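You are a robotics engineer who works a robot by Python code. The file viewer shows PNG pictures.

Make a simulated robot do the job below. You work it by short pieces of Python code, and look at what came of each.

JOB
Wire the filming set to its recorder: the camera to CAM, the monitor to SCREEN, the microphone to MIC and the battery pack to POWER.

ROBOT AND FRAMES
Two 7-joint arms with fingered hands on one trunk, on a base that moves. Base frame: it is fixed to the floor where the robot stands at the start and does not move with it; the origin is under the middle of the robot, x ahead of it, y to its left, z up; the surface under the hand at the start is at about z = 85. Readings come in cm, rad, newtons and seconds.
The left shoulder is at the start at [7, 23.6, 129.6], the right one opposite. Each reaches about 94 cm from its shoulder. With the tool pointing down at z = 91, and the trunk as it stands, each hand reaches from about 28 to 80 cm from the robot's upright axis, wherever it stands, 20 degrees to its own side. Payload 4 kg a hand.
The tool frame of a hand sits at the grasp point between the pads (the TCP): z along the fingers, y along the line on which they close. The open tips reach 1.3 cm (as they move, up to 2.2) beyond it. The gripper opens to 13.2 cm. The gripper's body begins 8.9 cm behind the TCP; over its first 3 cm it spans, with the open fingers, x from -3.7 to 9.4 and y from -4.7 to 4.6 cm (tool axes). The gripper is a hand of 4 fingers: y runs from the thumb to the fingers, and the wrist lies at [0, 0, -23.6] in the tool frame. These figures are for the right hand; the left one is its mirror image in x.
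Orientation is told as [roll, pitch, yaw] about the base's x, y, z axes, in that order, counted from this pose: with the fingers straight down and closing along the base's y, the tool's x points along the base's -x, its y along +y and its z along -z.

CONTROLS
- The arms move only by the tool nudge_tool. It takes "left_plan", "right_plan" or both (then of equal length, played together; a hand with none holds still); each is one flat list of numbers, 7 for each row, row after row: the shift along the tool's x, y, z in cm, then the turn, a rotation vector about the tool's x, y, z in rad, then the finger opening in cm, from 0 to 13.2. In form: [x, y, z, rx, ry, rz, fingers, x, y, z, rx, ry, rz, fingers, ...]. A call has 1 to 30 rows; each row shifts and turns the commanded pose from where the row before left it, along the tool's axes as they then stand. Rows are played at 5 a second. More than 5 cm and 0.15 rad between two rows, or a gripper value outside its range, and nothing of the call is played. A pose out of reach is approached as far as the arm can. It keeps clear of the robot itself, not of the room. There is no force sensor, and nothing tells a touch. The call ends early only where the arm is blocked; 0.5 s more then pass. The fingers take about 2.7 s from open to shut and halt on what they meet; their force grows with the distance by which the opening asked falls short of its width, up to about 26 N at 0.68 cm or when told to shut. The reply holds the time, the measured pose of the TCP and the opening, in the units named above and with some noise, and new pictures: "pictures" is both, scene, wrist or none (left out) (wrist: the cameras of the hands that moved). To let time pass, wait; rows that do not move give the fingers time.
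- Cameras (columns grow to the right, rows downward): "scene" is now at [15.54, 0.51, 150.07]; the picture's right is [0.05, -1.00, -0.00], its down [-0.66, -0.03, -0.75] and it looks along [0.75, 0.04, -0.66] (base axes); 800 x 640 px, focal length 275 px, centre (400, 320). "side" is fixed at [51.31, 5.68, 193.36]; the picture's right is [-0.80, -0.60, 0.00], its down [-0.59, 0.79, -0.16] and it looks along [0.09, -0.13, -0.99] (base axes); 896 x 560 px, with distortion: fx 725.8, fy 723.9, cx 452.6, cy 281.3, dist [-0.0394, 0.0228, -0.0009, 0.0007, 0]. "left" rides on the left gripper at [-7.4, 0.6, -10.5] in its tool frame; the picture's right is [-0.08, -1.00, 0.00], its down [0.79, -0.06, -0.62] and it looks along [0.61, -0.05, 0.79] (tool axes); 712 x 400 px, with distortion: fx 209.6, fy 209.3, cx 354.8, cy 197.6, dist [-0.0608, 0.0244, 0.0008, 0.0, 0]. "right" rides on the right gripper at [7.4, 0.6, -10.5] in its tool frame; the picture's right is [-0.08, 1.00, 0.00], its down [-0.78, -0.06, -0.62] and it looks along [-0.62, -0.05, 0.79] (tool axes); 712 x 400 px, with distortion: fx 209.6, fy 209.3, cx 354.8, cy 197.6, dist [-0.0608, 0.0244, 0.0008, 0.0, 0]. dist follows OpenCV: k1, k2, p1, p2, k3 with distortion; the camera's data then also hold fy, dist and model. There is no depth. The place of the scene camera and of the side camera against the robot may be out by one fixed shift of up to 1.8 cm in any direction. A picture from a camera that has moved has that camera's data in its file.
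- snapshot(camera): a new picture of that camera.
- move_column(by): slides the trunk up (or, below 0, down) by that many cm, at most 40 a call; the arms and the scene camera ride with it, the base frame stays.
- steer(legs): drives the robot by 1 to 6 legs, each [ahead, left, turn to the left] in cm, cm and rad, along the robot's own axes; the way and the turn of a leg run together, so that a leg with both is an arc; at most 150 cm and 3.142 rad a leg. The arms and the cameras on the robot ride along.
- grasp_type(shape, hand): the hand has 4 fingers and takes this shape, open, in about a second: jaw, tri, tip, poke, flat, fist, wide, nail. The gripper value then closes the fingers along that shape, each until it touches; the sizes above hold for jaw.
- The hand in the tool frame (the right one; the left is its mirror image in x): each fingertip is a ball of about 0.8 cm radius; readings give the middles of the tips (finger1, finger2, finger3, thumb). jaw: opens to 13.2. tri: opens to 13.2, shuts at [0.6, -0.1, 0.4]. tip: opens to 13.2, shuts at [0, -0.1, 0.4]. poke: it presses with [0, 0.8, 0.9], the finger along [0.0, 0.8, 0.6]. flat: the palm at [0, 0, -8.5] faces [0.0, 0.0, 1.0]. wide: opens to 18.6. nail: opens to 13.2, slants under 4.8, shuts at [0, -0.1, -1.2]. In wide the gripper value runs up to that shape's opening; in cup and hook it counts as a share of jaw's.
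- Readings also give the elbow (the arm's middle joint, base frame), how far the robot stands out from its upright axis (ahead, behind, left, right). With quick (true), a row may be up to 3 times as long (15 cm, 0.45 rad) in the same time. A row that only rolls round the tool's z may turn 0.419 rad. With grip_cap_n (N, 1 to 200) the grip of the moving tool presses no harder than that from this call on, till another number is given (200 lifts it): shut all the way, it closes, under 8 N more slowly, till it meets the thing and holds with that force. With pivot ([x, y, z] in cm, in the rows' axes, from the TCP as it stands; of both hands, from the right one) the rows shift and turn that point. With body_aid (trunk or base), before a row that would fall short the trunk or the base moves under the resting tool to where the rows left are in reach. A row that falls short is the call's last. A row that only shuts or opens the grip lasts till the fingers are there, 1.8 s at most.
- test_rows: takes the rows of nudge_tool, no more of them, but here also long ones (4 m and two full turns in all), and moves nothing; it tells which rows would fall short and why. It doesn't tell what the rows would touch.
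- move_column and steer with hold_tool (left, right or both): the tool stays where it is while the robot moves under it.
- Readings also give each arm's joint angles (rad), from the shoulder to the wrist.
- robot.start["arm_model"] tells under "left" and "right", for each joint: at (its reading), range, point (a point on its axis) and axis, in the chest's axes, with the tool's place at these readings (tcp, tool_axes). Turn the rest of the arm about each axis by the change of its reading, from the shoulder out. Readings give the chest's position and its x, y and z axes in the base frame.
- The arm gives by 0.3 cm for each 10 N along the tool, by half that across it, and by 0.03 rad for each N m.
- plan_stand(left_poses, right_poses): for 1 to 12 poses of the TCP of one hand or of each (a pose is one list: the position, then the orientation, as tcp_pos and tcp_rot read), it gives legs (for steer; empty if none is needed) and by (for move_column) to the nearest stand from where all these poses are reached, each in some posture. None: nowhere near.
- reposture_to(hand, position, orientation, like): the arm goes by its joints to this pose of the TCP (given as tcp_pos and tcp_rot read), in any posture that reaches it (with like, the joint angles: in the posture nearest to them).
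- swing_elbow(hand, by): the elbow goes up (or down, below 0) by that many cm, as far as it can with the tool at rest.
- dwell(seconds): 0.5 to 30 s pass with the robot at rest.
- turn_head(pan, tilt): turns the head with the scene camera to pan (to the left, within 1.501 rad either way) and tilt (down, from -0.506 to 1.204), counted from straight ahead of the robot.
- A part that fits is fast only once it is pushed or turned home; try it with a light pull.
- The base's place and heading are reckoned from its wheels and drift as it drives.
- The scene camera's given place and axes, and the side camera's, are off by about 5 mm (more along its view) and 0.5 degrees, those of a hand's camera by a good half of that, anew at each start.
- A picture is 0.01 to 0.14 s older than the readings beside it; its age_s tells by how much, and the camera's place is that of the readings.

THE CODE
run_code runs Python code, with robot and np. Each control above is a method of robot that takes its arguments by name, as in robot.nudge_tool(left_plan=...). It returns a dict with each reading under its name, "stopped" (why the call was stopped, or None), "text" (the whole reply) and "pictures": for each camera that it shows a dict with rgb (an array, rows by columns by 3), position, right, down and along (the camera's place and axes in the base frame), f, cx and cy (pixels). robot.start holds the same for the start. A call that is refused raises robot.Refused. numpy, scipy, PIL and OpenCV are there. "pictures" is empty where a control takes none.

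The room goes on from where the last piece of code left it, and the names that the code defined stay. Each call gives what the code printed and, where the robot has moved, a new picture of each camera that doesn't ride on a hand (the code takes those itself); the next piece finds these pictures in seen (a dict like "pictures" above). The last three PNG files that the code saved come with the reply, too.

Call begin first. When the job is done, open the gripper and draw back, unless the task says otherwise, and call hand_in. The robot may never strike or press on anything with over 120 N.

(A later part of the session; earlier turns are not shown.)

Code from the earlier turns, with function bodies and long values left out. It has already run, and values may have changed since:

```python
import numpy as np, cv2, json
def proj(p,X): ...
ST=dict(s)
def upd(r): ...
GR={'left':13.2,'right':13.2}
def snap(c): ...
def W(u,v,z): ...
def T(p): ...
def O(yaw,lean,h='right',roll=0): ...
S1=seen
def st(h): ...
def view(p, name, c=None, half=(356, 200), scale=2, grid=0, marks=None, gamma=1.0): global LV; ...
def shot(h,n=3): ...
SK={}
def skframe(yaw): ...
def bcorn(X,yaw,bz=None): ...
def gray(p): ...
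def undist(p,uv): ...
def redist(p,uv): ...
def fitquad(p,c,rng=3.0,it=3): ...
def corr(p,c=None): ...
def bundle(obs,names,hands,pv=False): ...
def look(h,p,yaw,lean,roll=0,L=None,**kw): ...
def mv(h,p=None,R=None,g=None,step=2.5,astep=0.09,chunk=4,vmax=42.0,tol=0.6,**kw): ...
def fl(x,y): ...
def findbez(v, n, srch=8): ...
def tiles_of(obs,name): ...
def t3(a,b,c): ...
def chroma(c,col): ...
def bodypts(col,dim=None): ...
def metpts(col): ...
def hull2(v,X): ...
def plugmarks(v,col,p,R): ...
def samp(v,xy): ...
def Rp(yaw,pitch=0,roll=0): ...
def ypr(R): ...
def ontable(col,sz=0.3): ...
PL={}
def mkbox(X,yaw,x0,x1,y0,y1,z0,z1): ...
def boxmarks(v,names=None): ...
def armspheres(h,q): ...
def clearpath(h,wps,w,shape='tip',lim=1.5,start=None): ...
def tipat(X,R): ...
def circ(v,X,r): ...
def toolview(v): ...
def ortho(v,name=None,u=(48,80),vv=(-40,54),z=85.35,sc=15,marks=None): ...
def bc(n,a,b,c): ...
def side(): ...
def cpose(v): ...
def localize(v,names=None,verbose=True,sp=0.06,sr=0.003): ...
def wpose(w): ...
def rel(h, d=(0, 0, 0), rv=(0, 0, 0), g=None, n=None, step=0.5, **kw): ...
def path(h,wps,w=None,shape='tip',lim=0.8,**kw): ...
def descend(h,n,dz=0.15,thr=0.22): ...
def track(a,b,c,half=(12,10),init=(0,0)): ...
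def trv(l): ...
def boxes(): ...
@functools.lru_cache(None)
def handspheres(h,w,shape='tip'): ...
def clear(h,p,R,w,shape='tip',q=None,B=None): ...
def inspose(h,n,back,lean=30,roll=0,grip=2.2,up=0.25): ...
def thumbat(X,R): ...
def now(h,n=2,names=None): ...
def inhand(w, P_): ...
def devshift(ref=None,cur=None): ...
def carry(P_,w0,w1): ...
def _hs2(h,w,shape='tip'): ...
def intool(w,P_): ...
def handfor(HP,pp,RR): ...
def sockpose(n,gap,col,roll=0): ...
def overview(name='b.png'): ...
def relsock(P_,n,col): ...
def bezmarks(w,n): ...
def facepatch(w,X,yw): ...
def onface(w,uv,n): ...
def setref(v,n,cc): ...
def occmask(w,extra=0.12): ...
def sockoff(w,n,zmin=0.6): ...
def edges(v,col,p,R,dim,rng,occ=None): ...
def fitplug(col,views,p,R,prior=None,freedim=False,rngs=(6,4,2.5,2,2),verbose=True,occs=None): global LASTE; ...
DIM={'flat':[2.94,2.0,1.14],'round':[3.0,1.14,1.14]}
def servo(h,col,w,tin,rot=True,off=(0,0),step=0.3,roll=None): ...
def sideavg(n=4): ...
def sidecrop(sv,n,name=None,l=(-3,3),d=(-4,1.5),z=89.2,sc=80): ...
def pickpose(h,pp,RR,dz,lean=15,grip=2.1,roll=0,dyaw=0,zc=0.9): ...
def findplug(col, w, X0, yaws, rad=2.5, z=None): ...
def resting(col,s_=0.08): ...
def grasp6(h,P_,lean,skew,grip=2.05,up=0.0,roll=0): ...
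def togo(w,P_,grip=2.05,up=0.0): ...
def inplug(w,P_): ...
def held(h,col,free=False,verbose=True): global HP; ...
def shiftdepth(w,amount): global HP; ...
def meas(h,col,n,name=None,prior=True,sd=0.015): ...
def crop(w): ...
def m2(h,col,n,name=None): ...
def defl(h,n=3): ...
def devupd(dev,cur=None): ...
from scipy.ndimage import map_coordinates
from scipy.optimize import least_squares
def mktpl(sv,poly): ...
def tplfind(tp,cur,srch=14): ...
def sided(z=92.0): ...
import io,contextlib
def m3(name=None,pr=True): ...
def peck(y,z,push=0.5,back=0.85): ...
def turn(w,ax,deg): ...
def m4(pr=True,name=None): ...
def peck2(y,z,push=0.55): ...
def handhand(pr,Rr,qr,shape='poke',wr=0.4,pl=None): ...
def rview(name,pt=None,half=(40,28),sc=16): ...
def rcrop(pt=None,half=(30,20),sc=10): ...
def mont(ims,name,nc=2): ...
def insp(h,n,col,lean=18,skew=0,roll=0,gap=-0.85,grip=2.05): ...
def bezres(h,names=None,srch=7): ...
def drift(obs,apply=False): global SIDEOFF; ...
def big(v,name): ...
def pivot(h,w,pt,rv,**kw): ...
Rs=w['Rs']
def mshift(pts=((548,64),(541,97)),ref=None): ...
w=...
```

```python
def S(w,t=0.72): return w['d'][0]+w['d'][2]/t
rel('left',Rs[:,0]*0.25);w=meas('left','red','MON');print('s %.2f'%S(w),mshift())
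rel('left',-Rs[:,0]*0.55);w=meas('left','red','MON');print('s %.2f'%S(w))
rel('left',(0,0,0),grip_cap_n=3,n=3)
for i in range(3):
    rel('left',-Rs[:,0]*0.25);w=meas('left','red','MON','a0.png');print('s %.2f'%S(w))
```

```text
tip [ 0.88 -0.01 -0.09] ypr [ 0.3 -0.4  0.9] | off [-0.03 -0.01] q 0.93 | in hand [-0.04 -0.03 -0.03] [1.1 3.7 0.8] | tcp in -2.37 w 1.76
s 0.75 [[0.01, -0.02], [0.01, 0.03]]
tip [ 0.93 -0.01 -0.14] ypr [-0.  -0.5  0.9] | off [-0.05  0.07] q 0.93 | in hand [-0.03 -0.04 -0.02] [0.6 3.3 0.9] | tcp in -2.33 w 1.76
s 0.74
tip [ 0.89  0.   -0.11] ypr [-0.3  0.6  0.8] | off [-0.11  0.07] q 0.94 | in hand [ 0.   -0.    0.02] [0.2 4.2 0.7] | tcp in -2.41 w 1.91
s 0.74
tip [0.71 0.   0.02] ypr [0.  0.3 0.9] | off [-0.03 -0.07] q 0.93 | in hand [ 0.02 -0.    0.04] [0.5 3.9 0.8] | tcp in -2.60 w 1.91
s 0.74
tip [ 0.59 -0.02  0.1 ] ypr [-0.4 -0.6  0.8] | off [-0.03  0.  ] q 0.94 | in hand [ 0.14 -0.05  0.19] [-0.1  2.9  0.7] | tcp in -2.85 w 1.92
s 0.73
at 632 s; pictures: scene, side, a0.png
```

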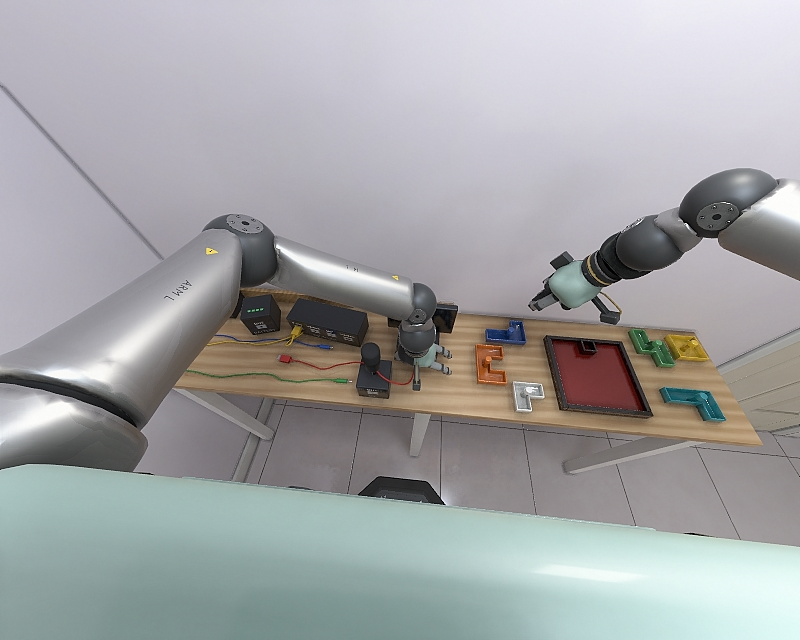

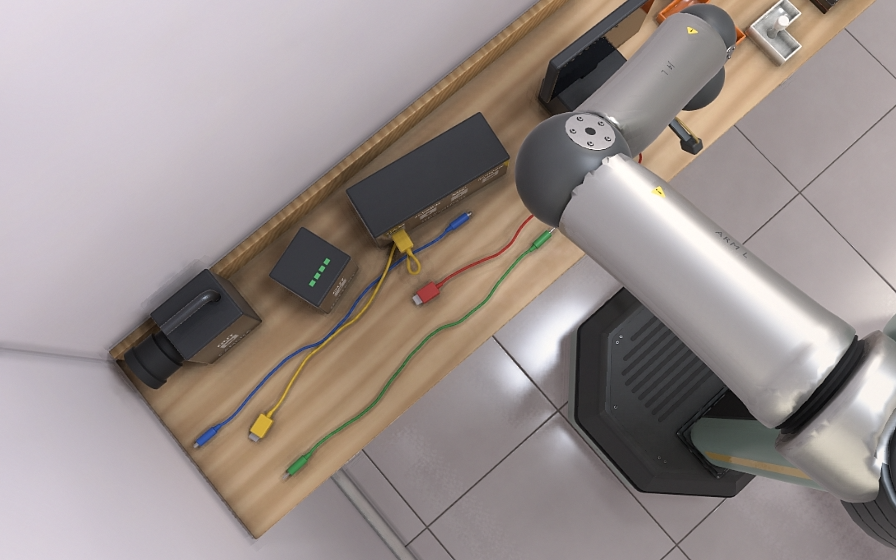

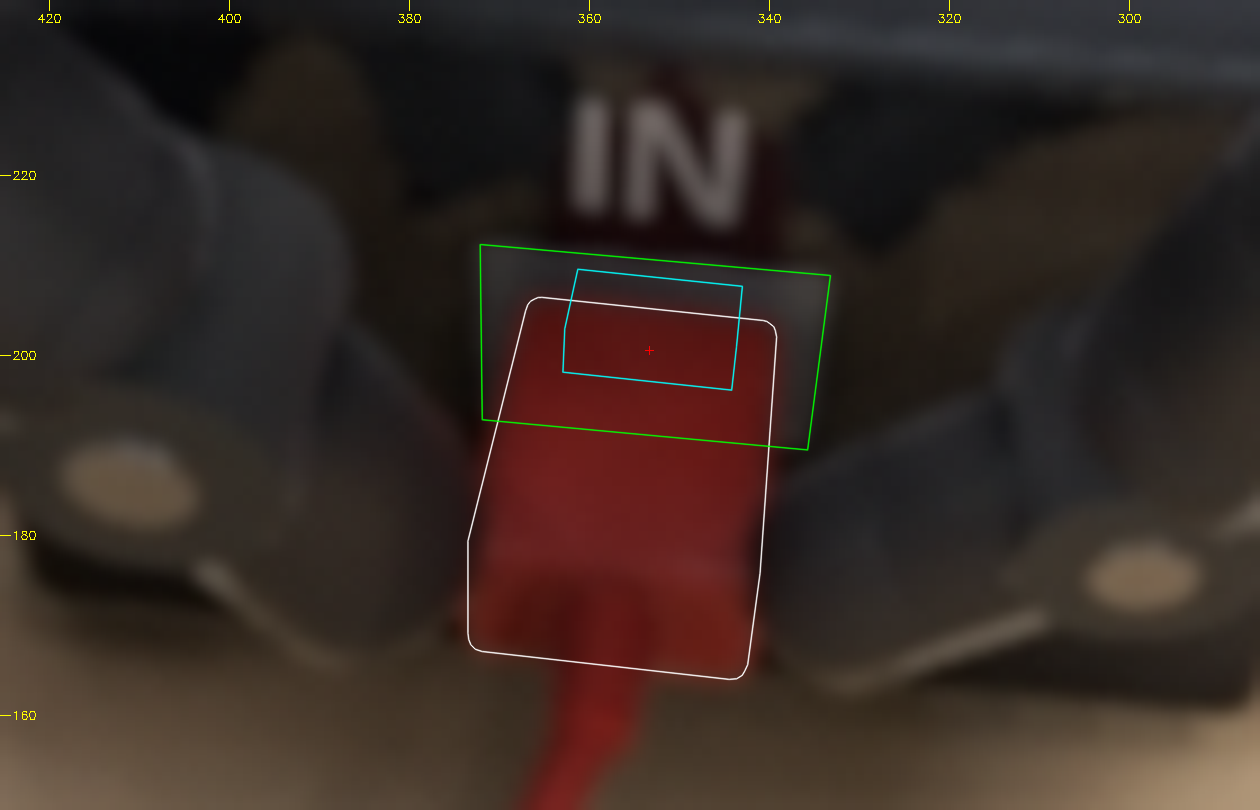

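```python
rel('left',(0,0,0),g=3.0,n=2)
rel('left',-Rs[:,0]*0.5+np.array([0,0,2.0]),step=.7)
big(shot('left',2),'a0.png')
pg,Rg=grasp6('left',PL['green'],14,0,grip=2.05,up=0.3)
wps=[(W(64,-31,104),O(-5,14,'left')),(W(65,-29,110),O(-50,15,'left')),(W(63,-8,110),O(-80,15,'left')),(W(59,-6,98),O(-88,15,'left')),(pg+[0,0,3],Rg)]
if path('left',wps,3.0,'tip'):
    for p,R in wps[:1]: mv('left',p,R)
big(shot('left',2),'a1.png')
```

```text
clear left [] jmargin 0.19
every row is in reach
at 637 s; pictures: scene, side, a0.png, a1.png
```

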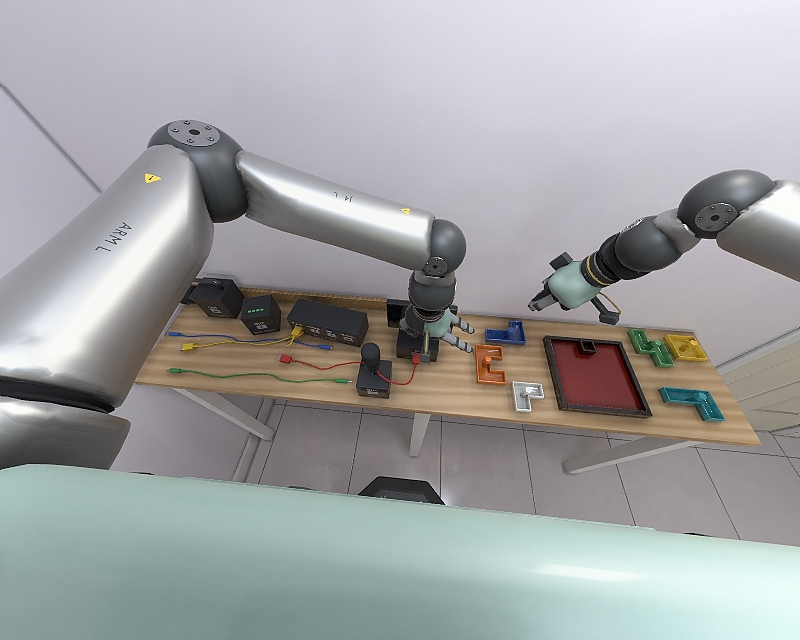

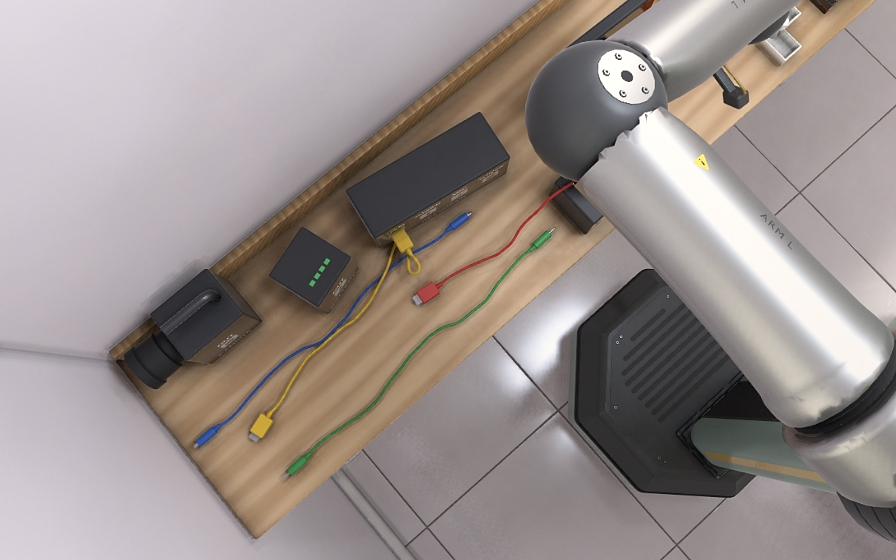

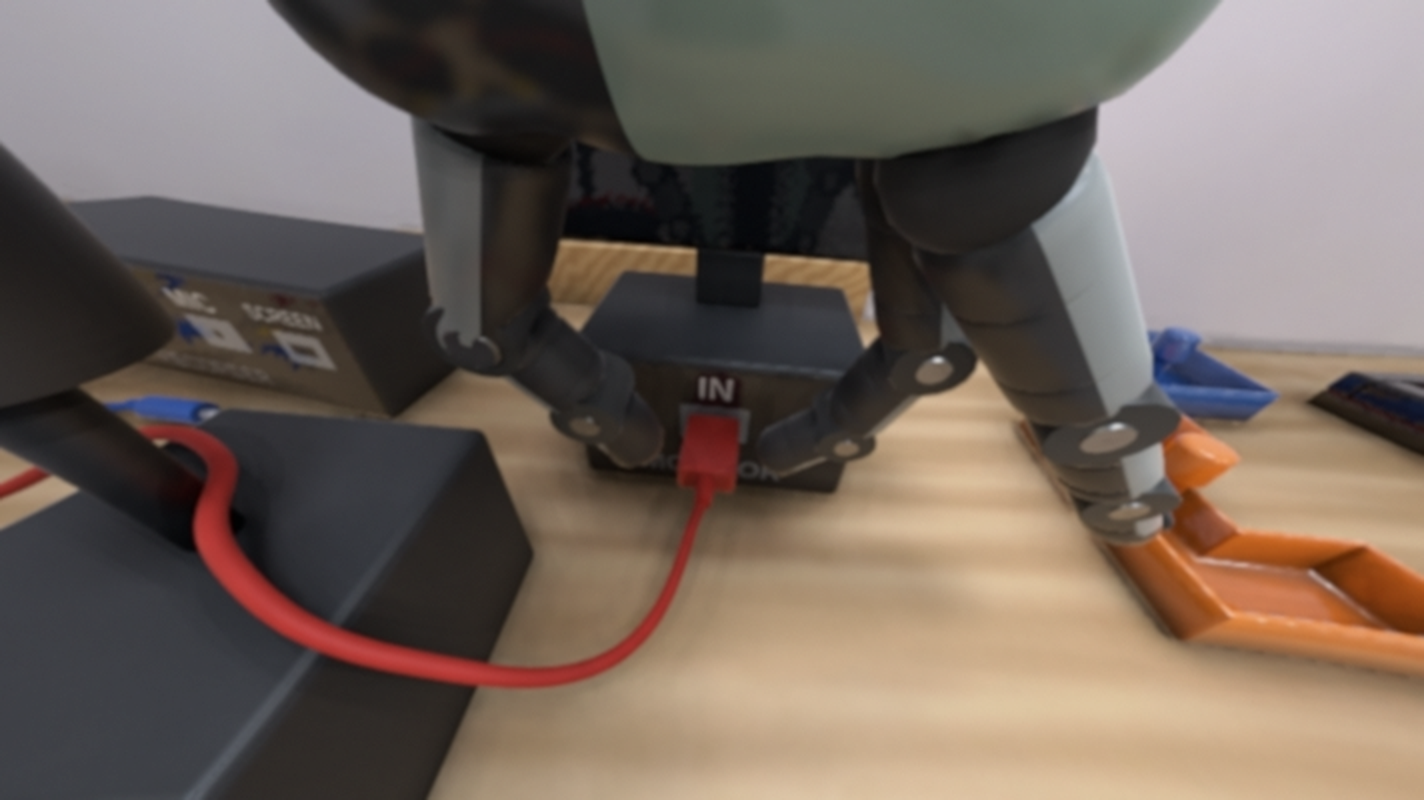

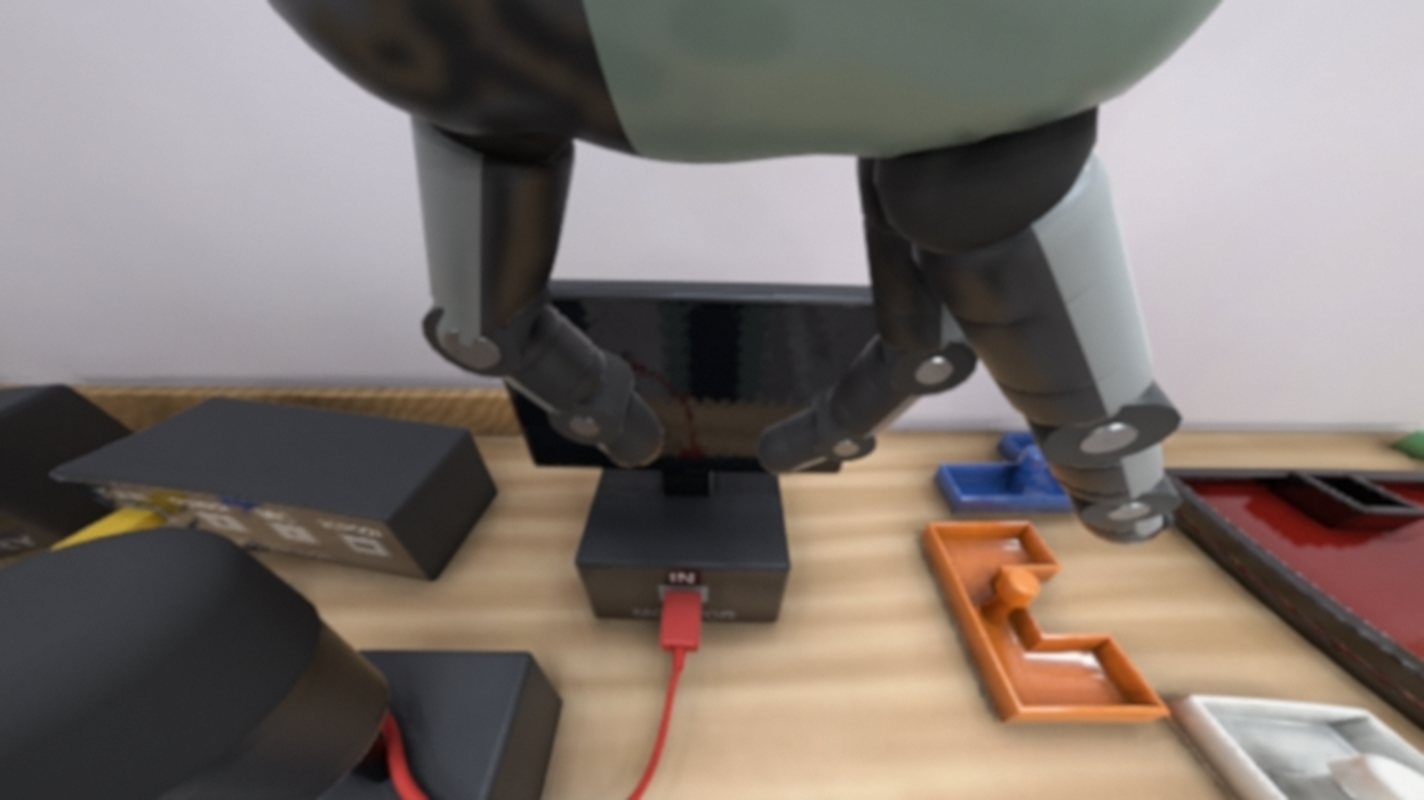

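```python
pg,Rg=grasp6('left',PL['green'],21,0,grip=1.9,up=0.3)
wps=[(W(65,-29,110),O(-50,15,'left')),(W(63,-8,110),O(-80,15,'left')),(W(59,-6,98),O(-88,20,'left')),(pg+[0,0,1.8],Rg)]
if path('left',wps,2.4,'tip'):
    GR['left']=2.4
    for p,R in wps: mv('left',p,R)
w=now('left',names=['MICD'])
for g_ in (1.8,1.2,0.8):
    GAM=g_;P_=fitplug('green',[w],*PL['green'],ontable('green'),occs=[occmask(w)],verbose=False);print(g_,T(P_[0]).round(2),ypr(P_[1]).round(1))
GAM=1.0;P_=fitplug('green',[w],*PL['green'],ontable('green',0.08),occs=[occmask(w)]);print(T(P_[0]),ypr(P_[1]));togo(w,P_,1.9);inplug(w,P_)
view(w,'a0.png',(356,190),(100,65),6,20,marks=plugmarks(w,'green',*P_))
```

```text
clear left [] jmargin 0.24
every row is in reach
loc [] [0. 0. 0.] [0. 0. 0.] rms 0.00
tcp(map) [57.76 -8.55 88.06] read [57.61 -8.65 87.87] w 2.47
1.8 [ 58.2  -10.09  86.06] [-88.4  -0.    0. ]
1.2 [ 58.21 -10.2   85.97] [-88.4   0.    0. ]
0.8 [ 58.22 -10.26  85.91] [-88.4   0.    0. ]
green n [94] rms px 0.21 bias 0.06 sd [0.012 0.062 0.052] [0.2 0.2 0.3] 
[ 58.233 -10.416  85.781] [-88.431   0.06    0.003]
to go [ 0.34  0.19 -1.91]
thumb, finger in plug frame [-1.72  1.73  1.95] [-1.72 -2.42  1.86]
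at 648 s; pictures: scene, side, a0.png
```

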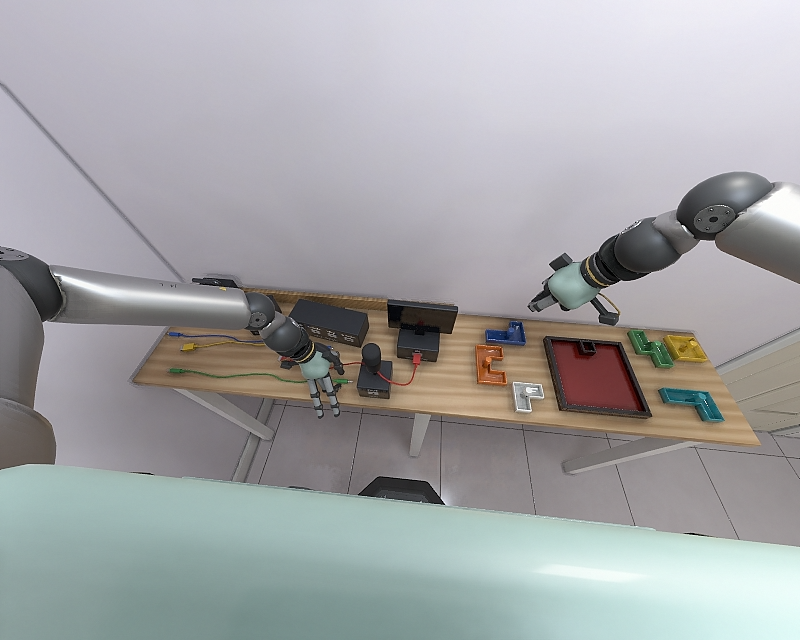

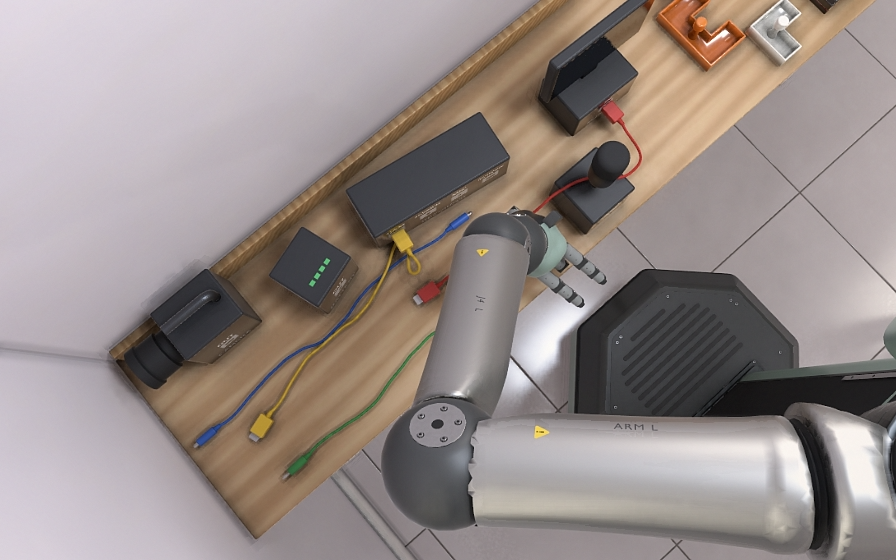

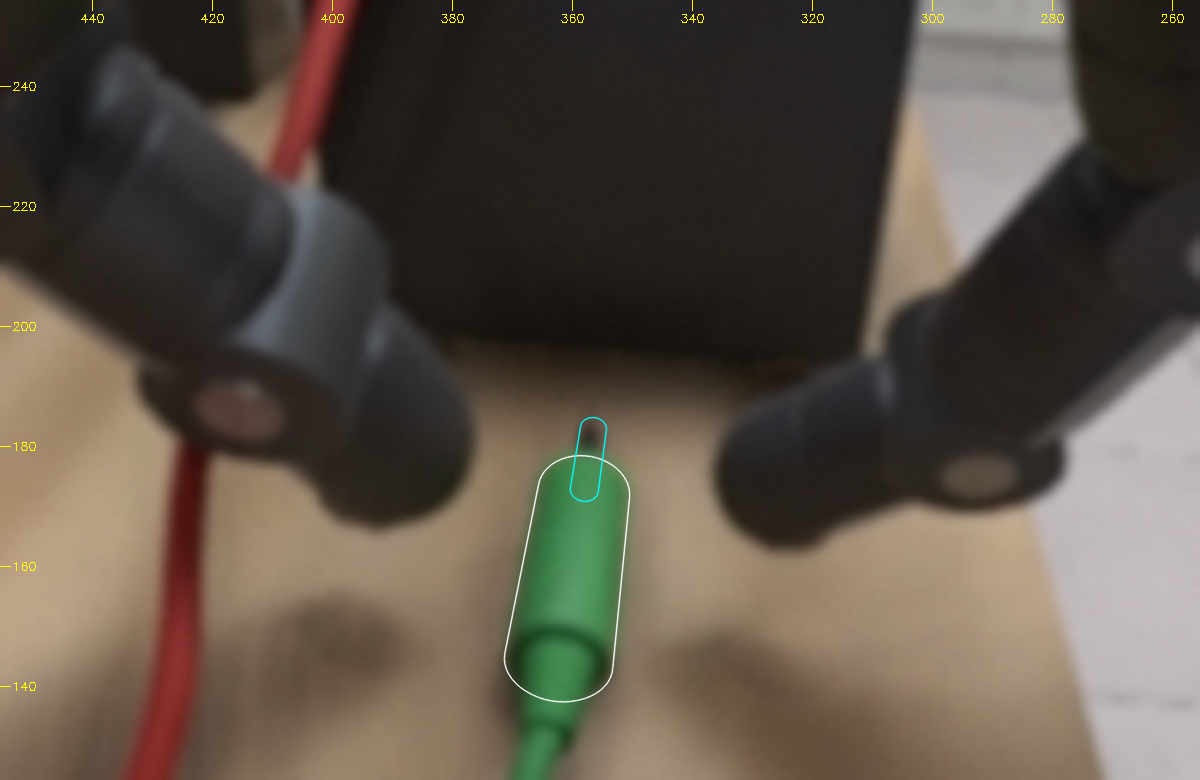

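```python
d=togo(w,P_,1.9);d[2]=-1.0
rel('left',d,P_[1][:,0]*np.radians(-1.0),g=2.1)
def look(h,col,P_,sz=0.08,name=None,grip=1.9):
    with contextlib.redirect_stdout(io.StringIO()): w=now(h,names=['X'][:0] or ['NONE'] if False else ['MICD'])
    P_=fitplug(col,[w],*P_,ontable(col,sz),occs=[occmask(w)],verbose=False);print('plug',T(P_[0]).round(2),ypr(P_[1]).round(1),'tips z',w['tips'][:,2].round(2),'w',ST[h+'_width'],end=' ');togo(w,P_,grip);inplug(w,P_)
    if name: view(w,name,(356,190),(100,65),6,20,marks=plugmarks(w,col,*P_))
    return w,P_
w,P_=look('left','green',P_)
d=togo(w,P_,1.9);d[2]=0
rel('left',d)
o=descend('left',8,0.15,0.25)
w,P_=look('left','green',P_,name='a0.png')
```

```text
to go [ 0.34  0.19 -1.91]
plug [ 58.03 -10.45  85.69] [-88.6  -0.    0. ] tips z [87.6  86.7  89.21 86.71] w 1.89 to go [ 0.02 -0.07 -1.02]
thumb, finger in plug frame [-2.02  1.86  1.02] [-1.92 -1.89  1.01]
to go [ 0.02 -0.07 -1.02]
 0 [57.9  -8.28 87.11] lag 0.00 tipz 86.74 87.12 [0. 0. 0. 0. 0. 0. 0. 0. 0.] 1.95
 1 [57.98 -8.43 86.97] lag 0.01 tipz 86.59 87.05 [0. 0. 0. 0. 0. 0. 0. 0. 0.] 1.95
 2 [58.15 -8.45 86.87] lag 0.06 tipz 86.49 86.81 [0. 0. 0. 0. 0. 0. 0. 0. 0.] 1.95
 3 [57.95 -8.28 86.77] lag 0.11 tipz 86.40 86.58 [0. 0. 0. 0. 0. 0. 0. 0. 0.] 1.97
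 4 [58.   -8.46 86.57] lag 0.06 tipz 86.19 86.65 [ 0.    0.    0.    0.    0.    0.    0.05 -0.1  -0.12] 2.06
 5 [58.04 -8.42 86.59] lag 0.23 tipz 86.22 86.62 [ 0.    0.    0.    0.    0.    0.    0.02  0.01 -0.09] 2.05
 6 [58.06 -8.41 86.59] lag 0.38 tipz 86.22 86.51 [ 0.    0.    0.    0.    0.    0.    0.02  0.01 -0.09] 2.02
plug [ 58.1  -10.45  85.72] [-88.5   0.   -0. ] tips z [86.98 86.18 88.64 86.31] w 2.05 to go [-0.04  0.05 -0.52]
thumb, finger in plug frame [-1.9   1.91  0.59] [-1.8  -1.83  0.46]
at 658 s; pictures: scene, side, a0.png
```

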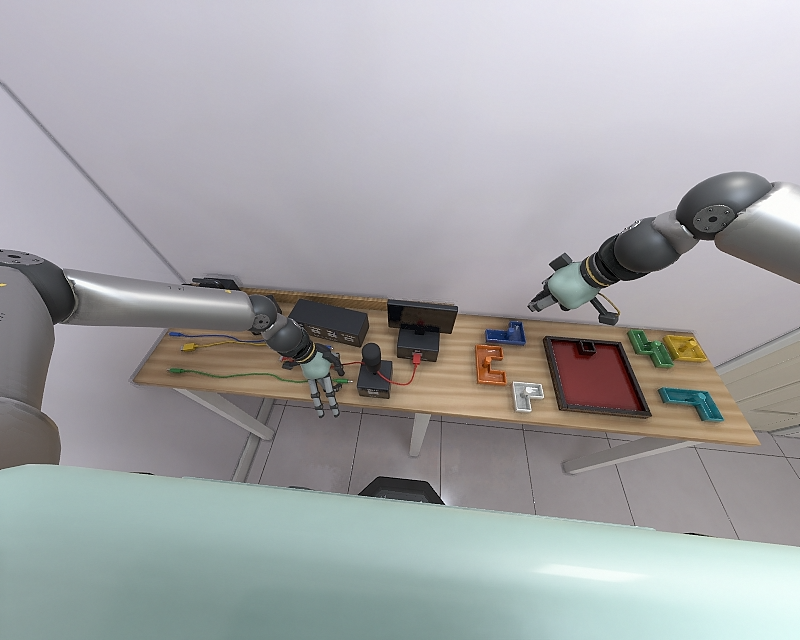

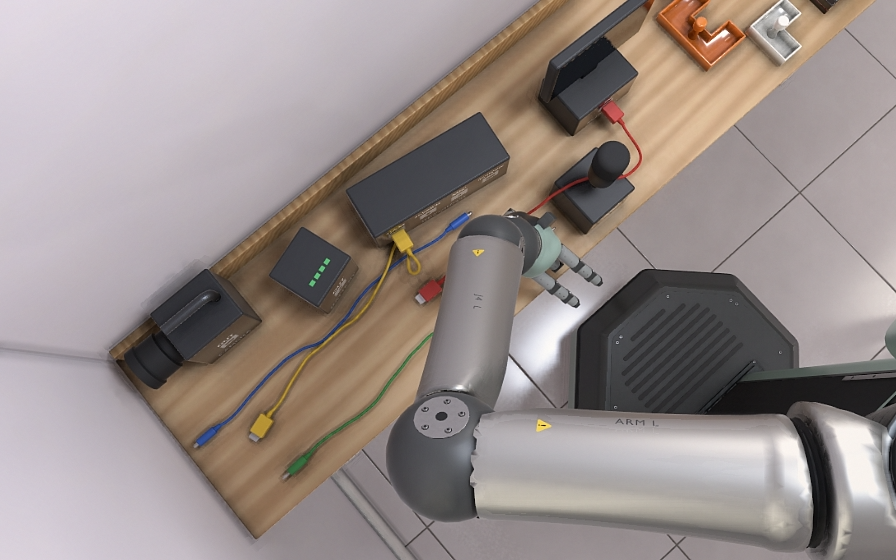

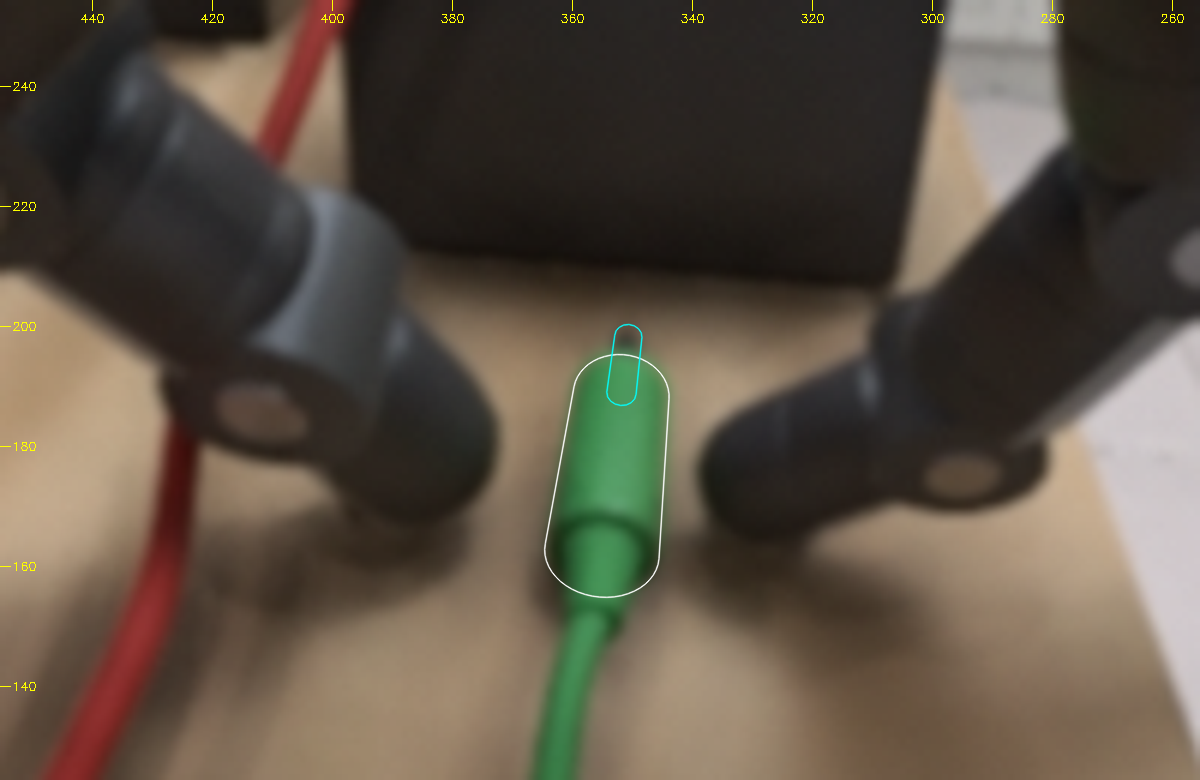

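```python
rel('left',(0,0,0.15))
w,P_=look('left','green',P_)
pivot('left',w,w['tips'][3],P_[1][:,0]*np.radians(3.0))
w,P_=look('left','green',P_)
rel('left',g=0.3,grip_cap_n=5,n=1);upd(robot.dwell(seconds=1))
w,P_=look('left','green',P_,name='a0.png');HP=intool(w,P_);print(ST['left_fingertips'])
rel('left',(0,0,1.2),step=.3)
w=held('left','green');view(w,'a1.png',(356,190),(100,65),6,20,marks=w['mk']);print(ST['left_fingertips'])
```

```text
plug [ 58.14 -10.36  85.73] [-88.3   0.    0. ] tips z [87.07 86.25 88.73 86.22] w 2.01 to go [ 0.04  0.07 -0.5 ]
thumb, finger in plug frame [-1.88  1.9   0.49] [-1.78 -1.98  0.52]
plug [ 58.19 -10.38  85.72] [-88.1   0.1   0. ] tips z [86.54 86.08 88.19 86.26] w 2.21 to go [-0.02  0.06 -0.45]
thumb, finger in plug frame [-1.85  2.02  0.54] [-1.83 -1.98  0.36]
plug [ 58.36 -10.94  85.5 ] [-87.5  -0.1   0. ] tips z [85.66 86.12 87.02 86.3 ] w 0.82 to go [ 0.18 -0.55 -0.71]
thumb, finger in plug frame [-2.48  1.07  0.8 ] [-2.45 -1.38  0.62]
[[-2.3, 8.82, -0.21], [0.03, 1.21, 0.5], [2.33, 8.38, 0.14], [0.02, -1.25, 0.4]]
loc ['SCREEN'] [-0.04 -0.1  -0.01] [ 0.12 -0.11 -0.08] rms 0.13
tcp(map) [57.95 -8.35 87.41] read [57.95 -8.31 87.36] w 0.67
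moved [-0.04 -0.    0.02] [-0.3  5.4  0.6] plug [ 58.24 -10.94  86.31] [-87.9   5.1   0.2] thumb, finger in plug frame [-2.36  1.07  0.99] [-2.33 -1.38  0.83]
[[-2.34, 9.53, -0.55], [0.03, 1.21, 0.5], [2.28, 9.04, -0.37], [0.02, -1.25, 0.4]]
at 664 s; pictures: scene, side, a0.png, a1.png
```

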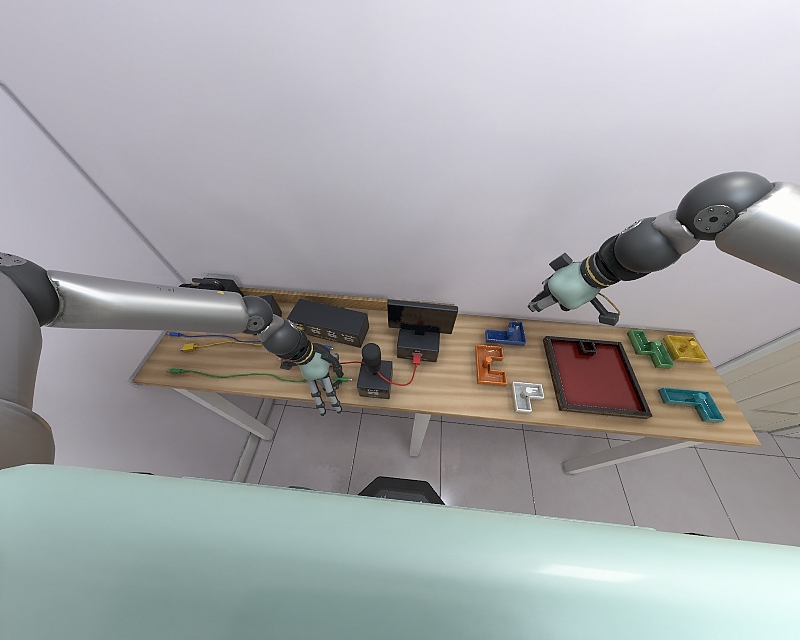

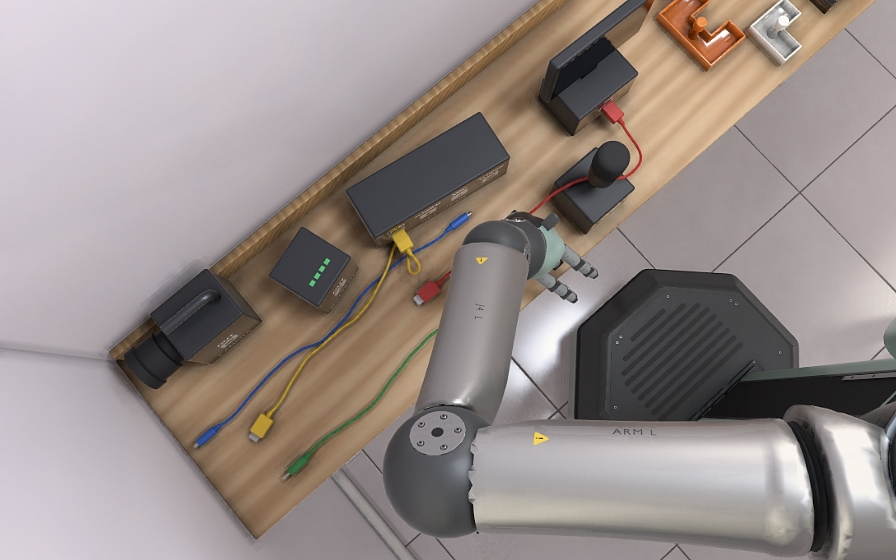

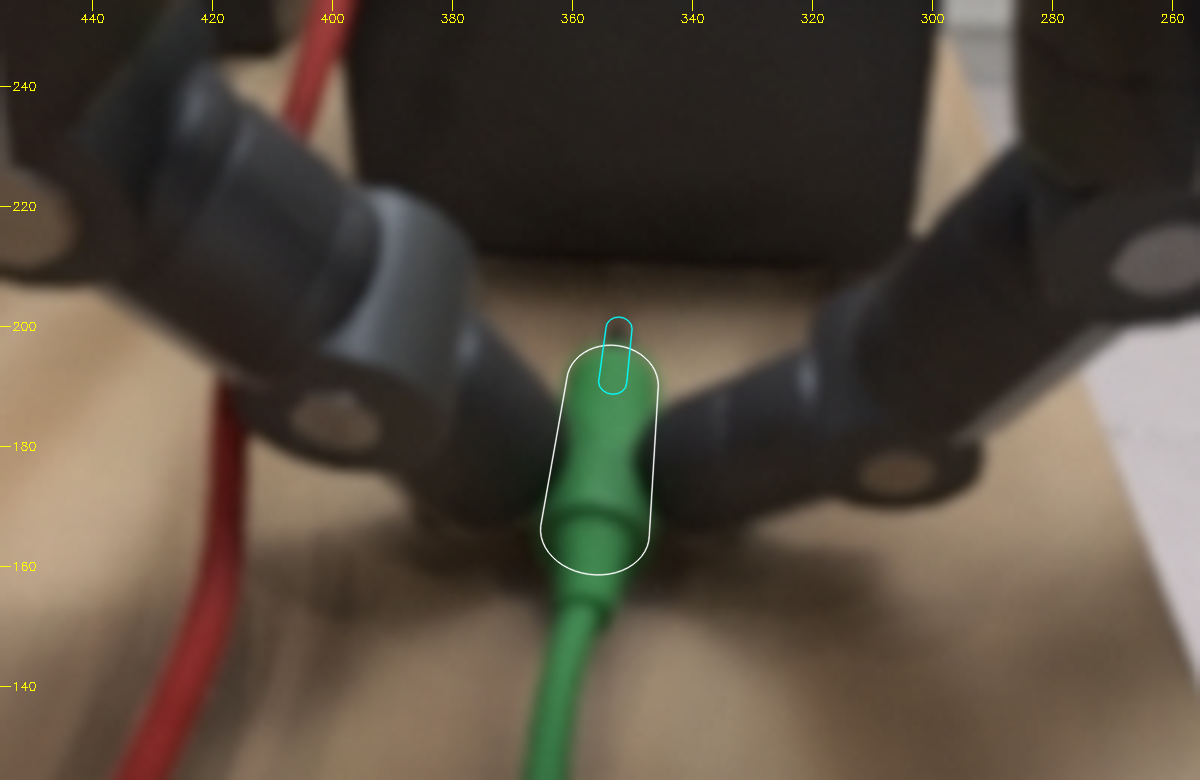

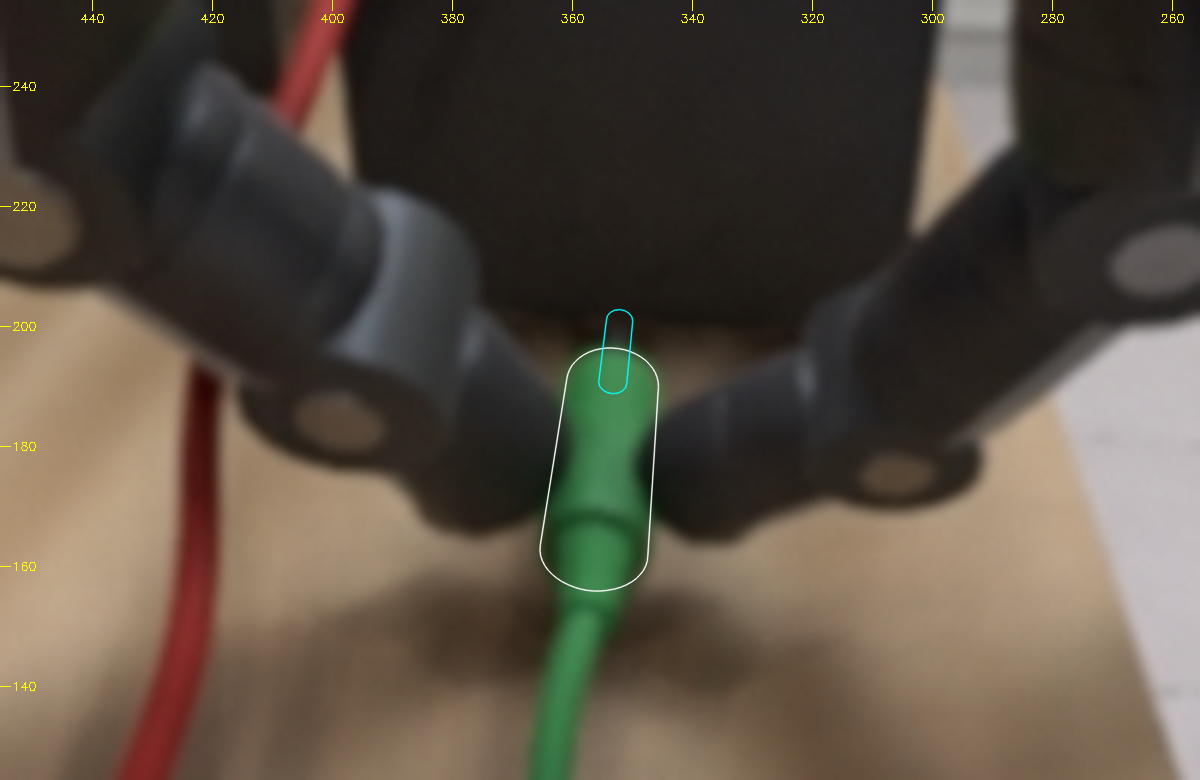

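```python
for cap in (10,16,22):
    rel('left',g=0.0,grip_cap_n=cap,n=2);upd(robot.dwell(seconds=1.0));print(cap,ST['left_width'],ST['left_fingertips'])
upd(robot.dwell(seconds=3.0));print(ST['left_width'],ST['left_fingertips'])
w=held('left','green');view(w,'a1.png',(356,190),(100,65),6,20,marks=w['mk'])
```

```text
10 0.7 [[-2.28, 8.48, 0.03], [-0.03, 1.06, 0.45], [2.3, 8.46, -0.03], [-0.06, -1.13, 0.35]]
16 0.68 [[-2.36, 8.74, -0.19], [-0.03, 1.06, 0.45], [2.28, 8.7, -0.09], [-0.06, -1.13, 0.35]]
22 0.68 [[-2.32, 9.21, -0.39], [-0.03, 1.06, 0.45], [2.36, 9.08, -0.28], [-0.06, -1.13, 0.35]]
0.68 [[-2.19, 8.96, -0.31], [-0.03, 1.06, 0.45], [2.36, 9.08, -0.28], [-0.06, -1.13, 0.35]]
loc ['SCREEN'] [-0.04 -0.1  -0.01] [ 0.12 -0.11 -0.08] rms 0.10
tcp(map) [57.94 -8.35 87.4 ] read [57.94 -8.32 87.35] w 0.68
moved [-0.04  0.01  0.03] [-0.3  5.1  0.5] plug [ 58.24 -10.94  86.3 ] [-87.8   4.9   0.1] thumb, finger in plug frame [-2.46  0.94  1.  ] [-2.41 -1.25  0.85]
at 673 s; pictures: scene, side, a1.png
```

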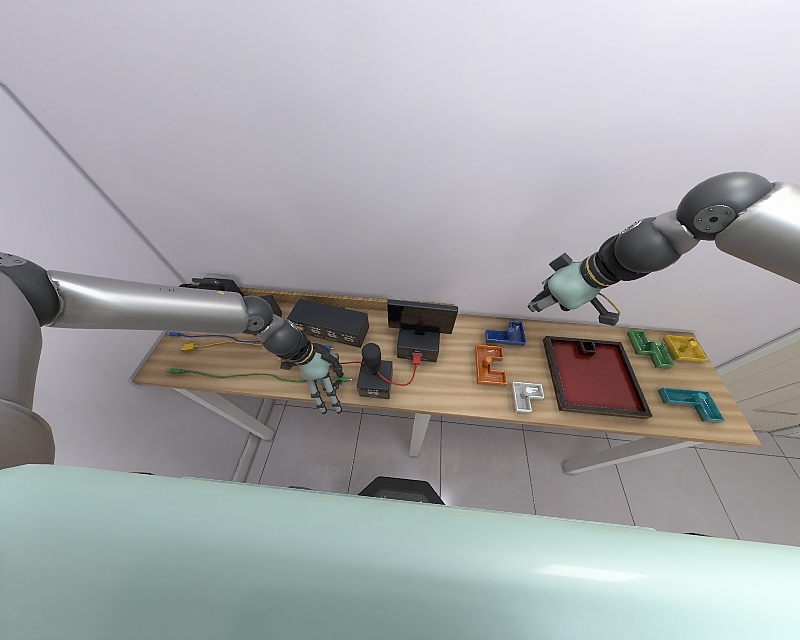

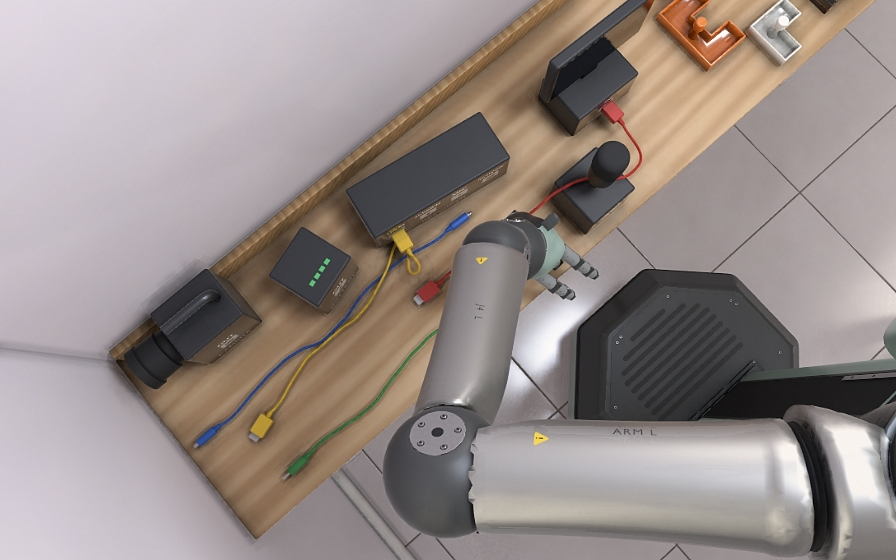

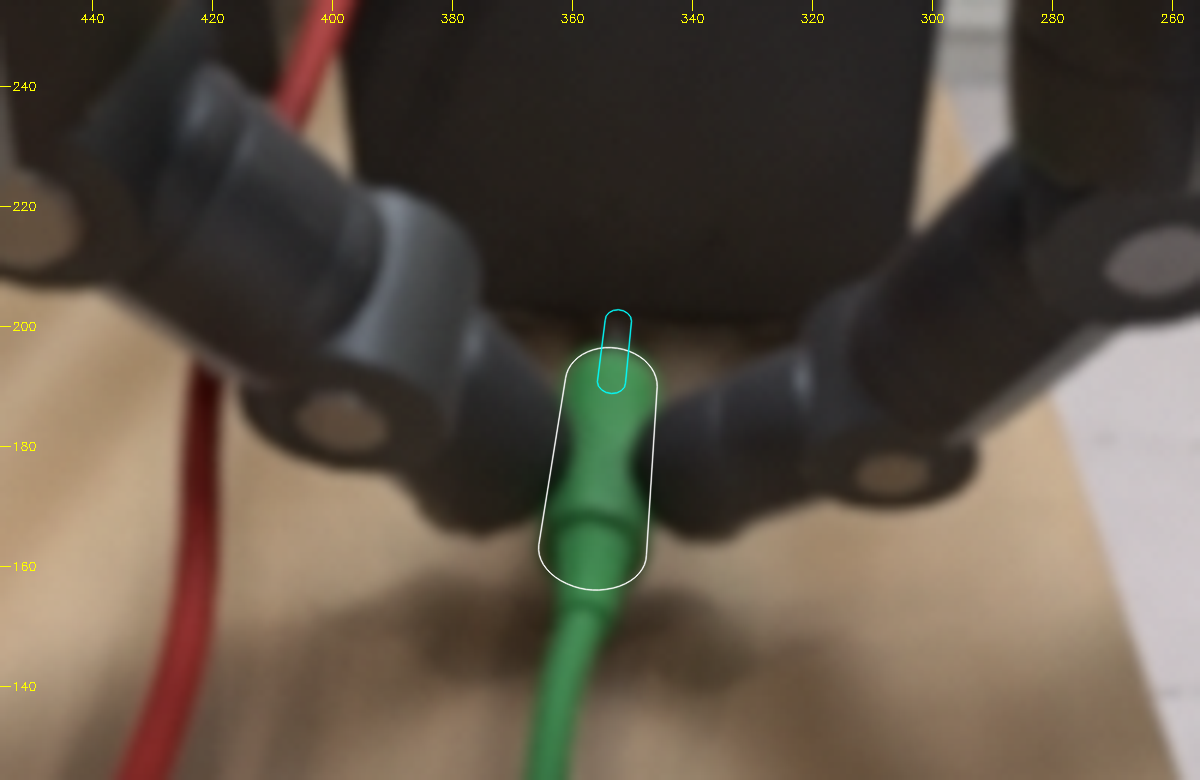

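```python
RINGR={'green':0.5,'blue':0.5}
def ringpt(w,col,p,R):
    a=R[:,0];c=p-a*DIM['round'][0];u=w['position']-c;u-=a*(u@a);u/=np.linalg.norm(u);return c+u*RINGR[col],u
def findring(w,col,p,R,rng=4):
    X_,u=ringpt(w,col,p,R);c=np.ravel(proj(w,X_));d=np.ravel(proj(w,X_+R[:,0]*.3))-c;d/=np.linalg.norm(d);n=np.array([-d[1],d[0]])
    s=np.arange(-rng-3,rng+3.01,.1);g=np.asarray(w['rgb'],float).sum(2)
    pr=np.mean([map_coordinates(g,[c[1]+s*d[1]+k*n[1],c[0]+s*d[0]+k*n[0]],order=3) for k in(-1.5,-.5,.5,1.5)],0)
    from scipy.ndimage import gaussian_filter1d
    r=gaussian_filter1d(pr,8,order=2,mode='nearest');m=np.abs(s)<=rng;i=np.argmax(np.where(m,r,-1e9));return c+s[i]*d,d,s[i],r[i]*100
def fitround(col,w,p,R,prior,occ=None,rngs=(4,2.5,2),verbose=False):
    dim=np.array(DIM['round'],float);B=bodypts(col,dim);p=np.array(p);R=R.copy()
    for rng in rngs:
        e=edges(w,col,p,R,dim,rng,occ);Xb=B[e[:,0].astype(int)]*(1-e[:,2:3])+B[e[:,1].astype(int)]*e[:,2:3]
        uv=proj(w,Xb@R.T+p);ax=np.ravel(proj(w,p))-np.ravel(proj(w,p-R[:,0]));ax/=np.linalg.norm(ax)
        keep=(e[:,5:7]@ax>-0.35);e=e[keep];Xb=Xb[keep]
        rp,rd,rs,rq=findring(w,col,p,R,rng)
        def f(x):
            RR=R@cv2.Rodrigues(np.r_[0,x[3:5]])[0];pp=p+x[:3]
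            r=(np.sum((proj(w,Xb@RR.T+pp)-e[:,3:5])*e[:,5:7],1)+x[5])/(0.3*max(rng,2));r=np.sign(r)*np.sqrt(np.log1p(r*r))
            return np.r_[r,(np.ravel(proj(w,ringpt(w,col,pp,RR)[0]))-rp)@rd/0.2,x[5]/0.3,prior(pp,RR)]
        x=least_squares(f,np.zeros(6)).x;p=p+x[:3];R=R@cv2.Rodrigues(np.r_[0,x[3:5]])[0]
    if verbose: print('n',len(e),'bias %.2f ring q %.1f'%(x[5],rq))
    return p,R
vv=corr(o[-1]);vv['raw']=o[-1];pp,RR=wpose(vv);vv['p']=pp;vv['R']=RR
P1=(W(58.1,-10.45,85.72),Rp(-88.5))
for zz in (85.6,85.72,85.9):
    P2=fitround('green',vv,*P1,lambda p,R:np.r_[(p[2]-zz)/.02],verbose=True);print(T(P2[0]).round(2),ypr(P2[1]).round(1))
```

```text
n 80 bias 0.18 ring q 54.4
[ 58.12 -10.63  85.6 ] [-88.7   1.    0. ]
n 81 bias 0.05 ring q 54.3
[ 58.11 -10.45  85.72] [-88.7   0.6   0. ]
n 82 bias -0.15 ring q 54.4
[ 58.09 -10.18  85.9 ] [-88.6  -0.1  -0. ]
at 673 s; pictures: none, as the robot has not moved
```

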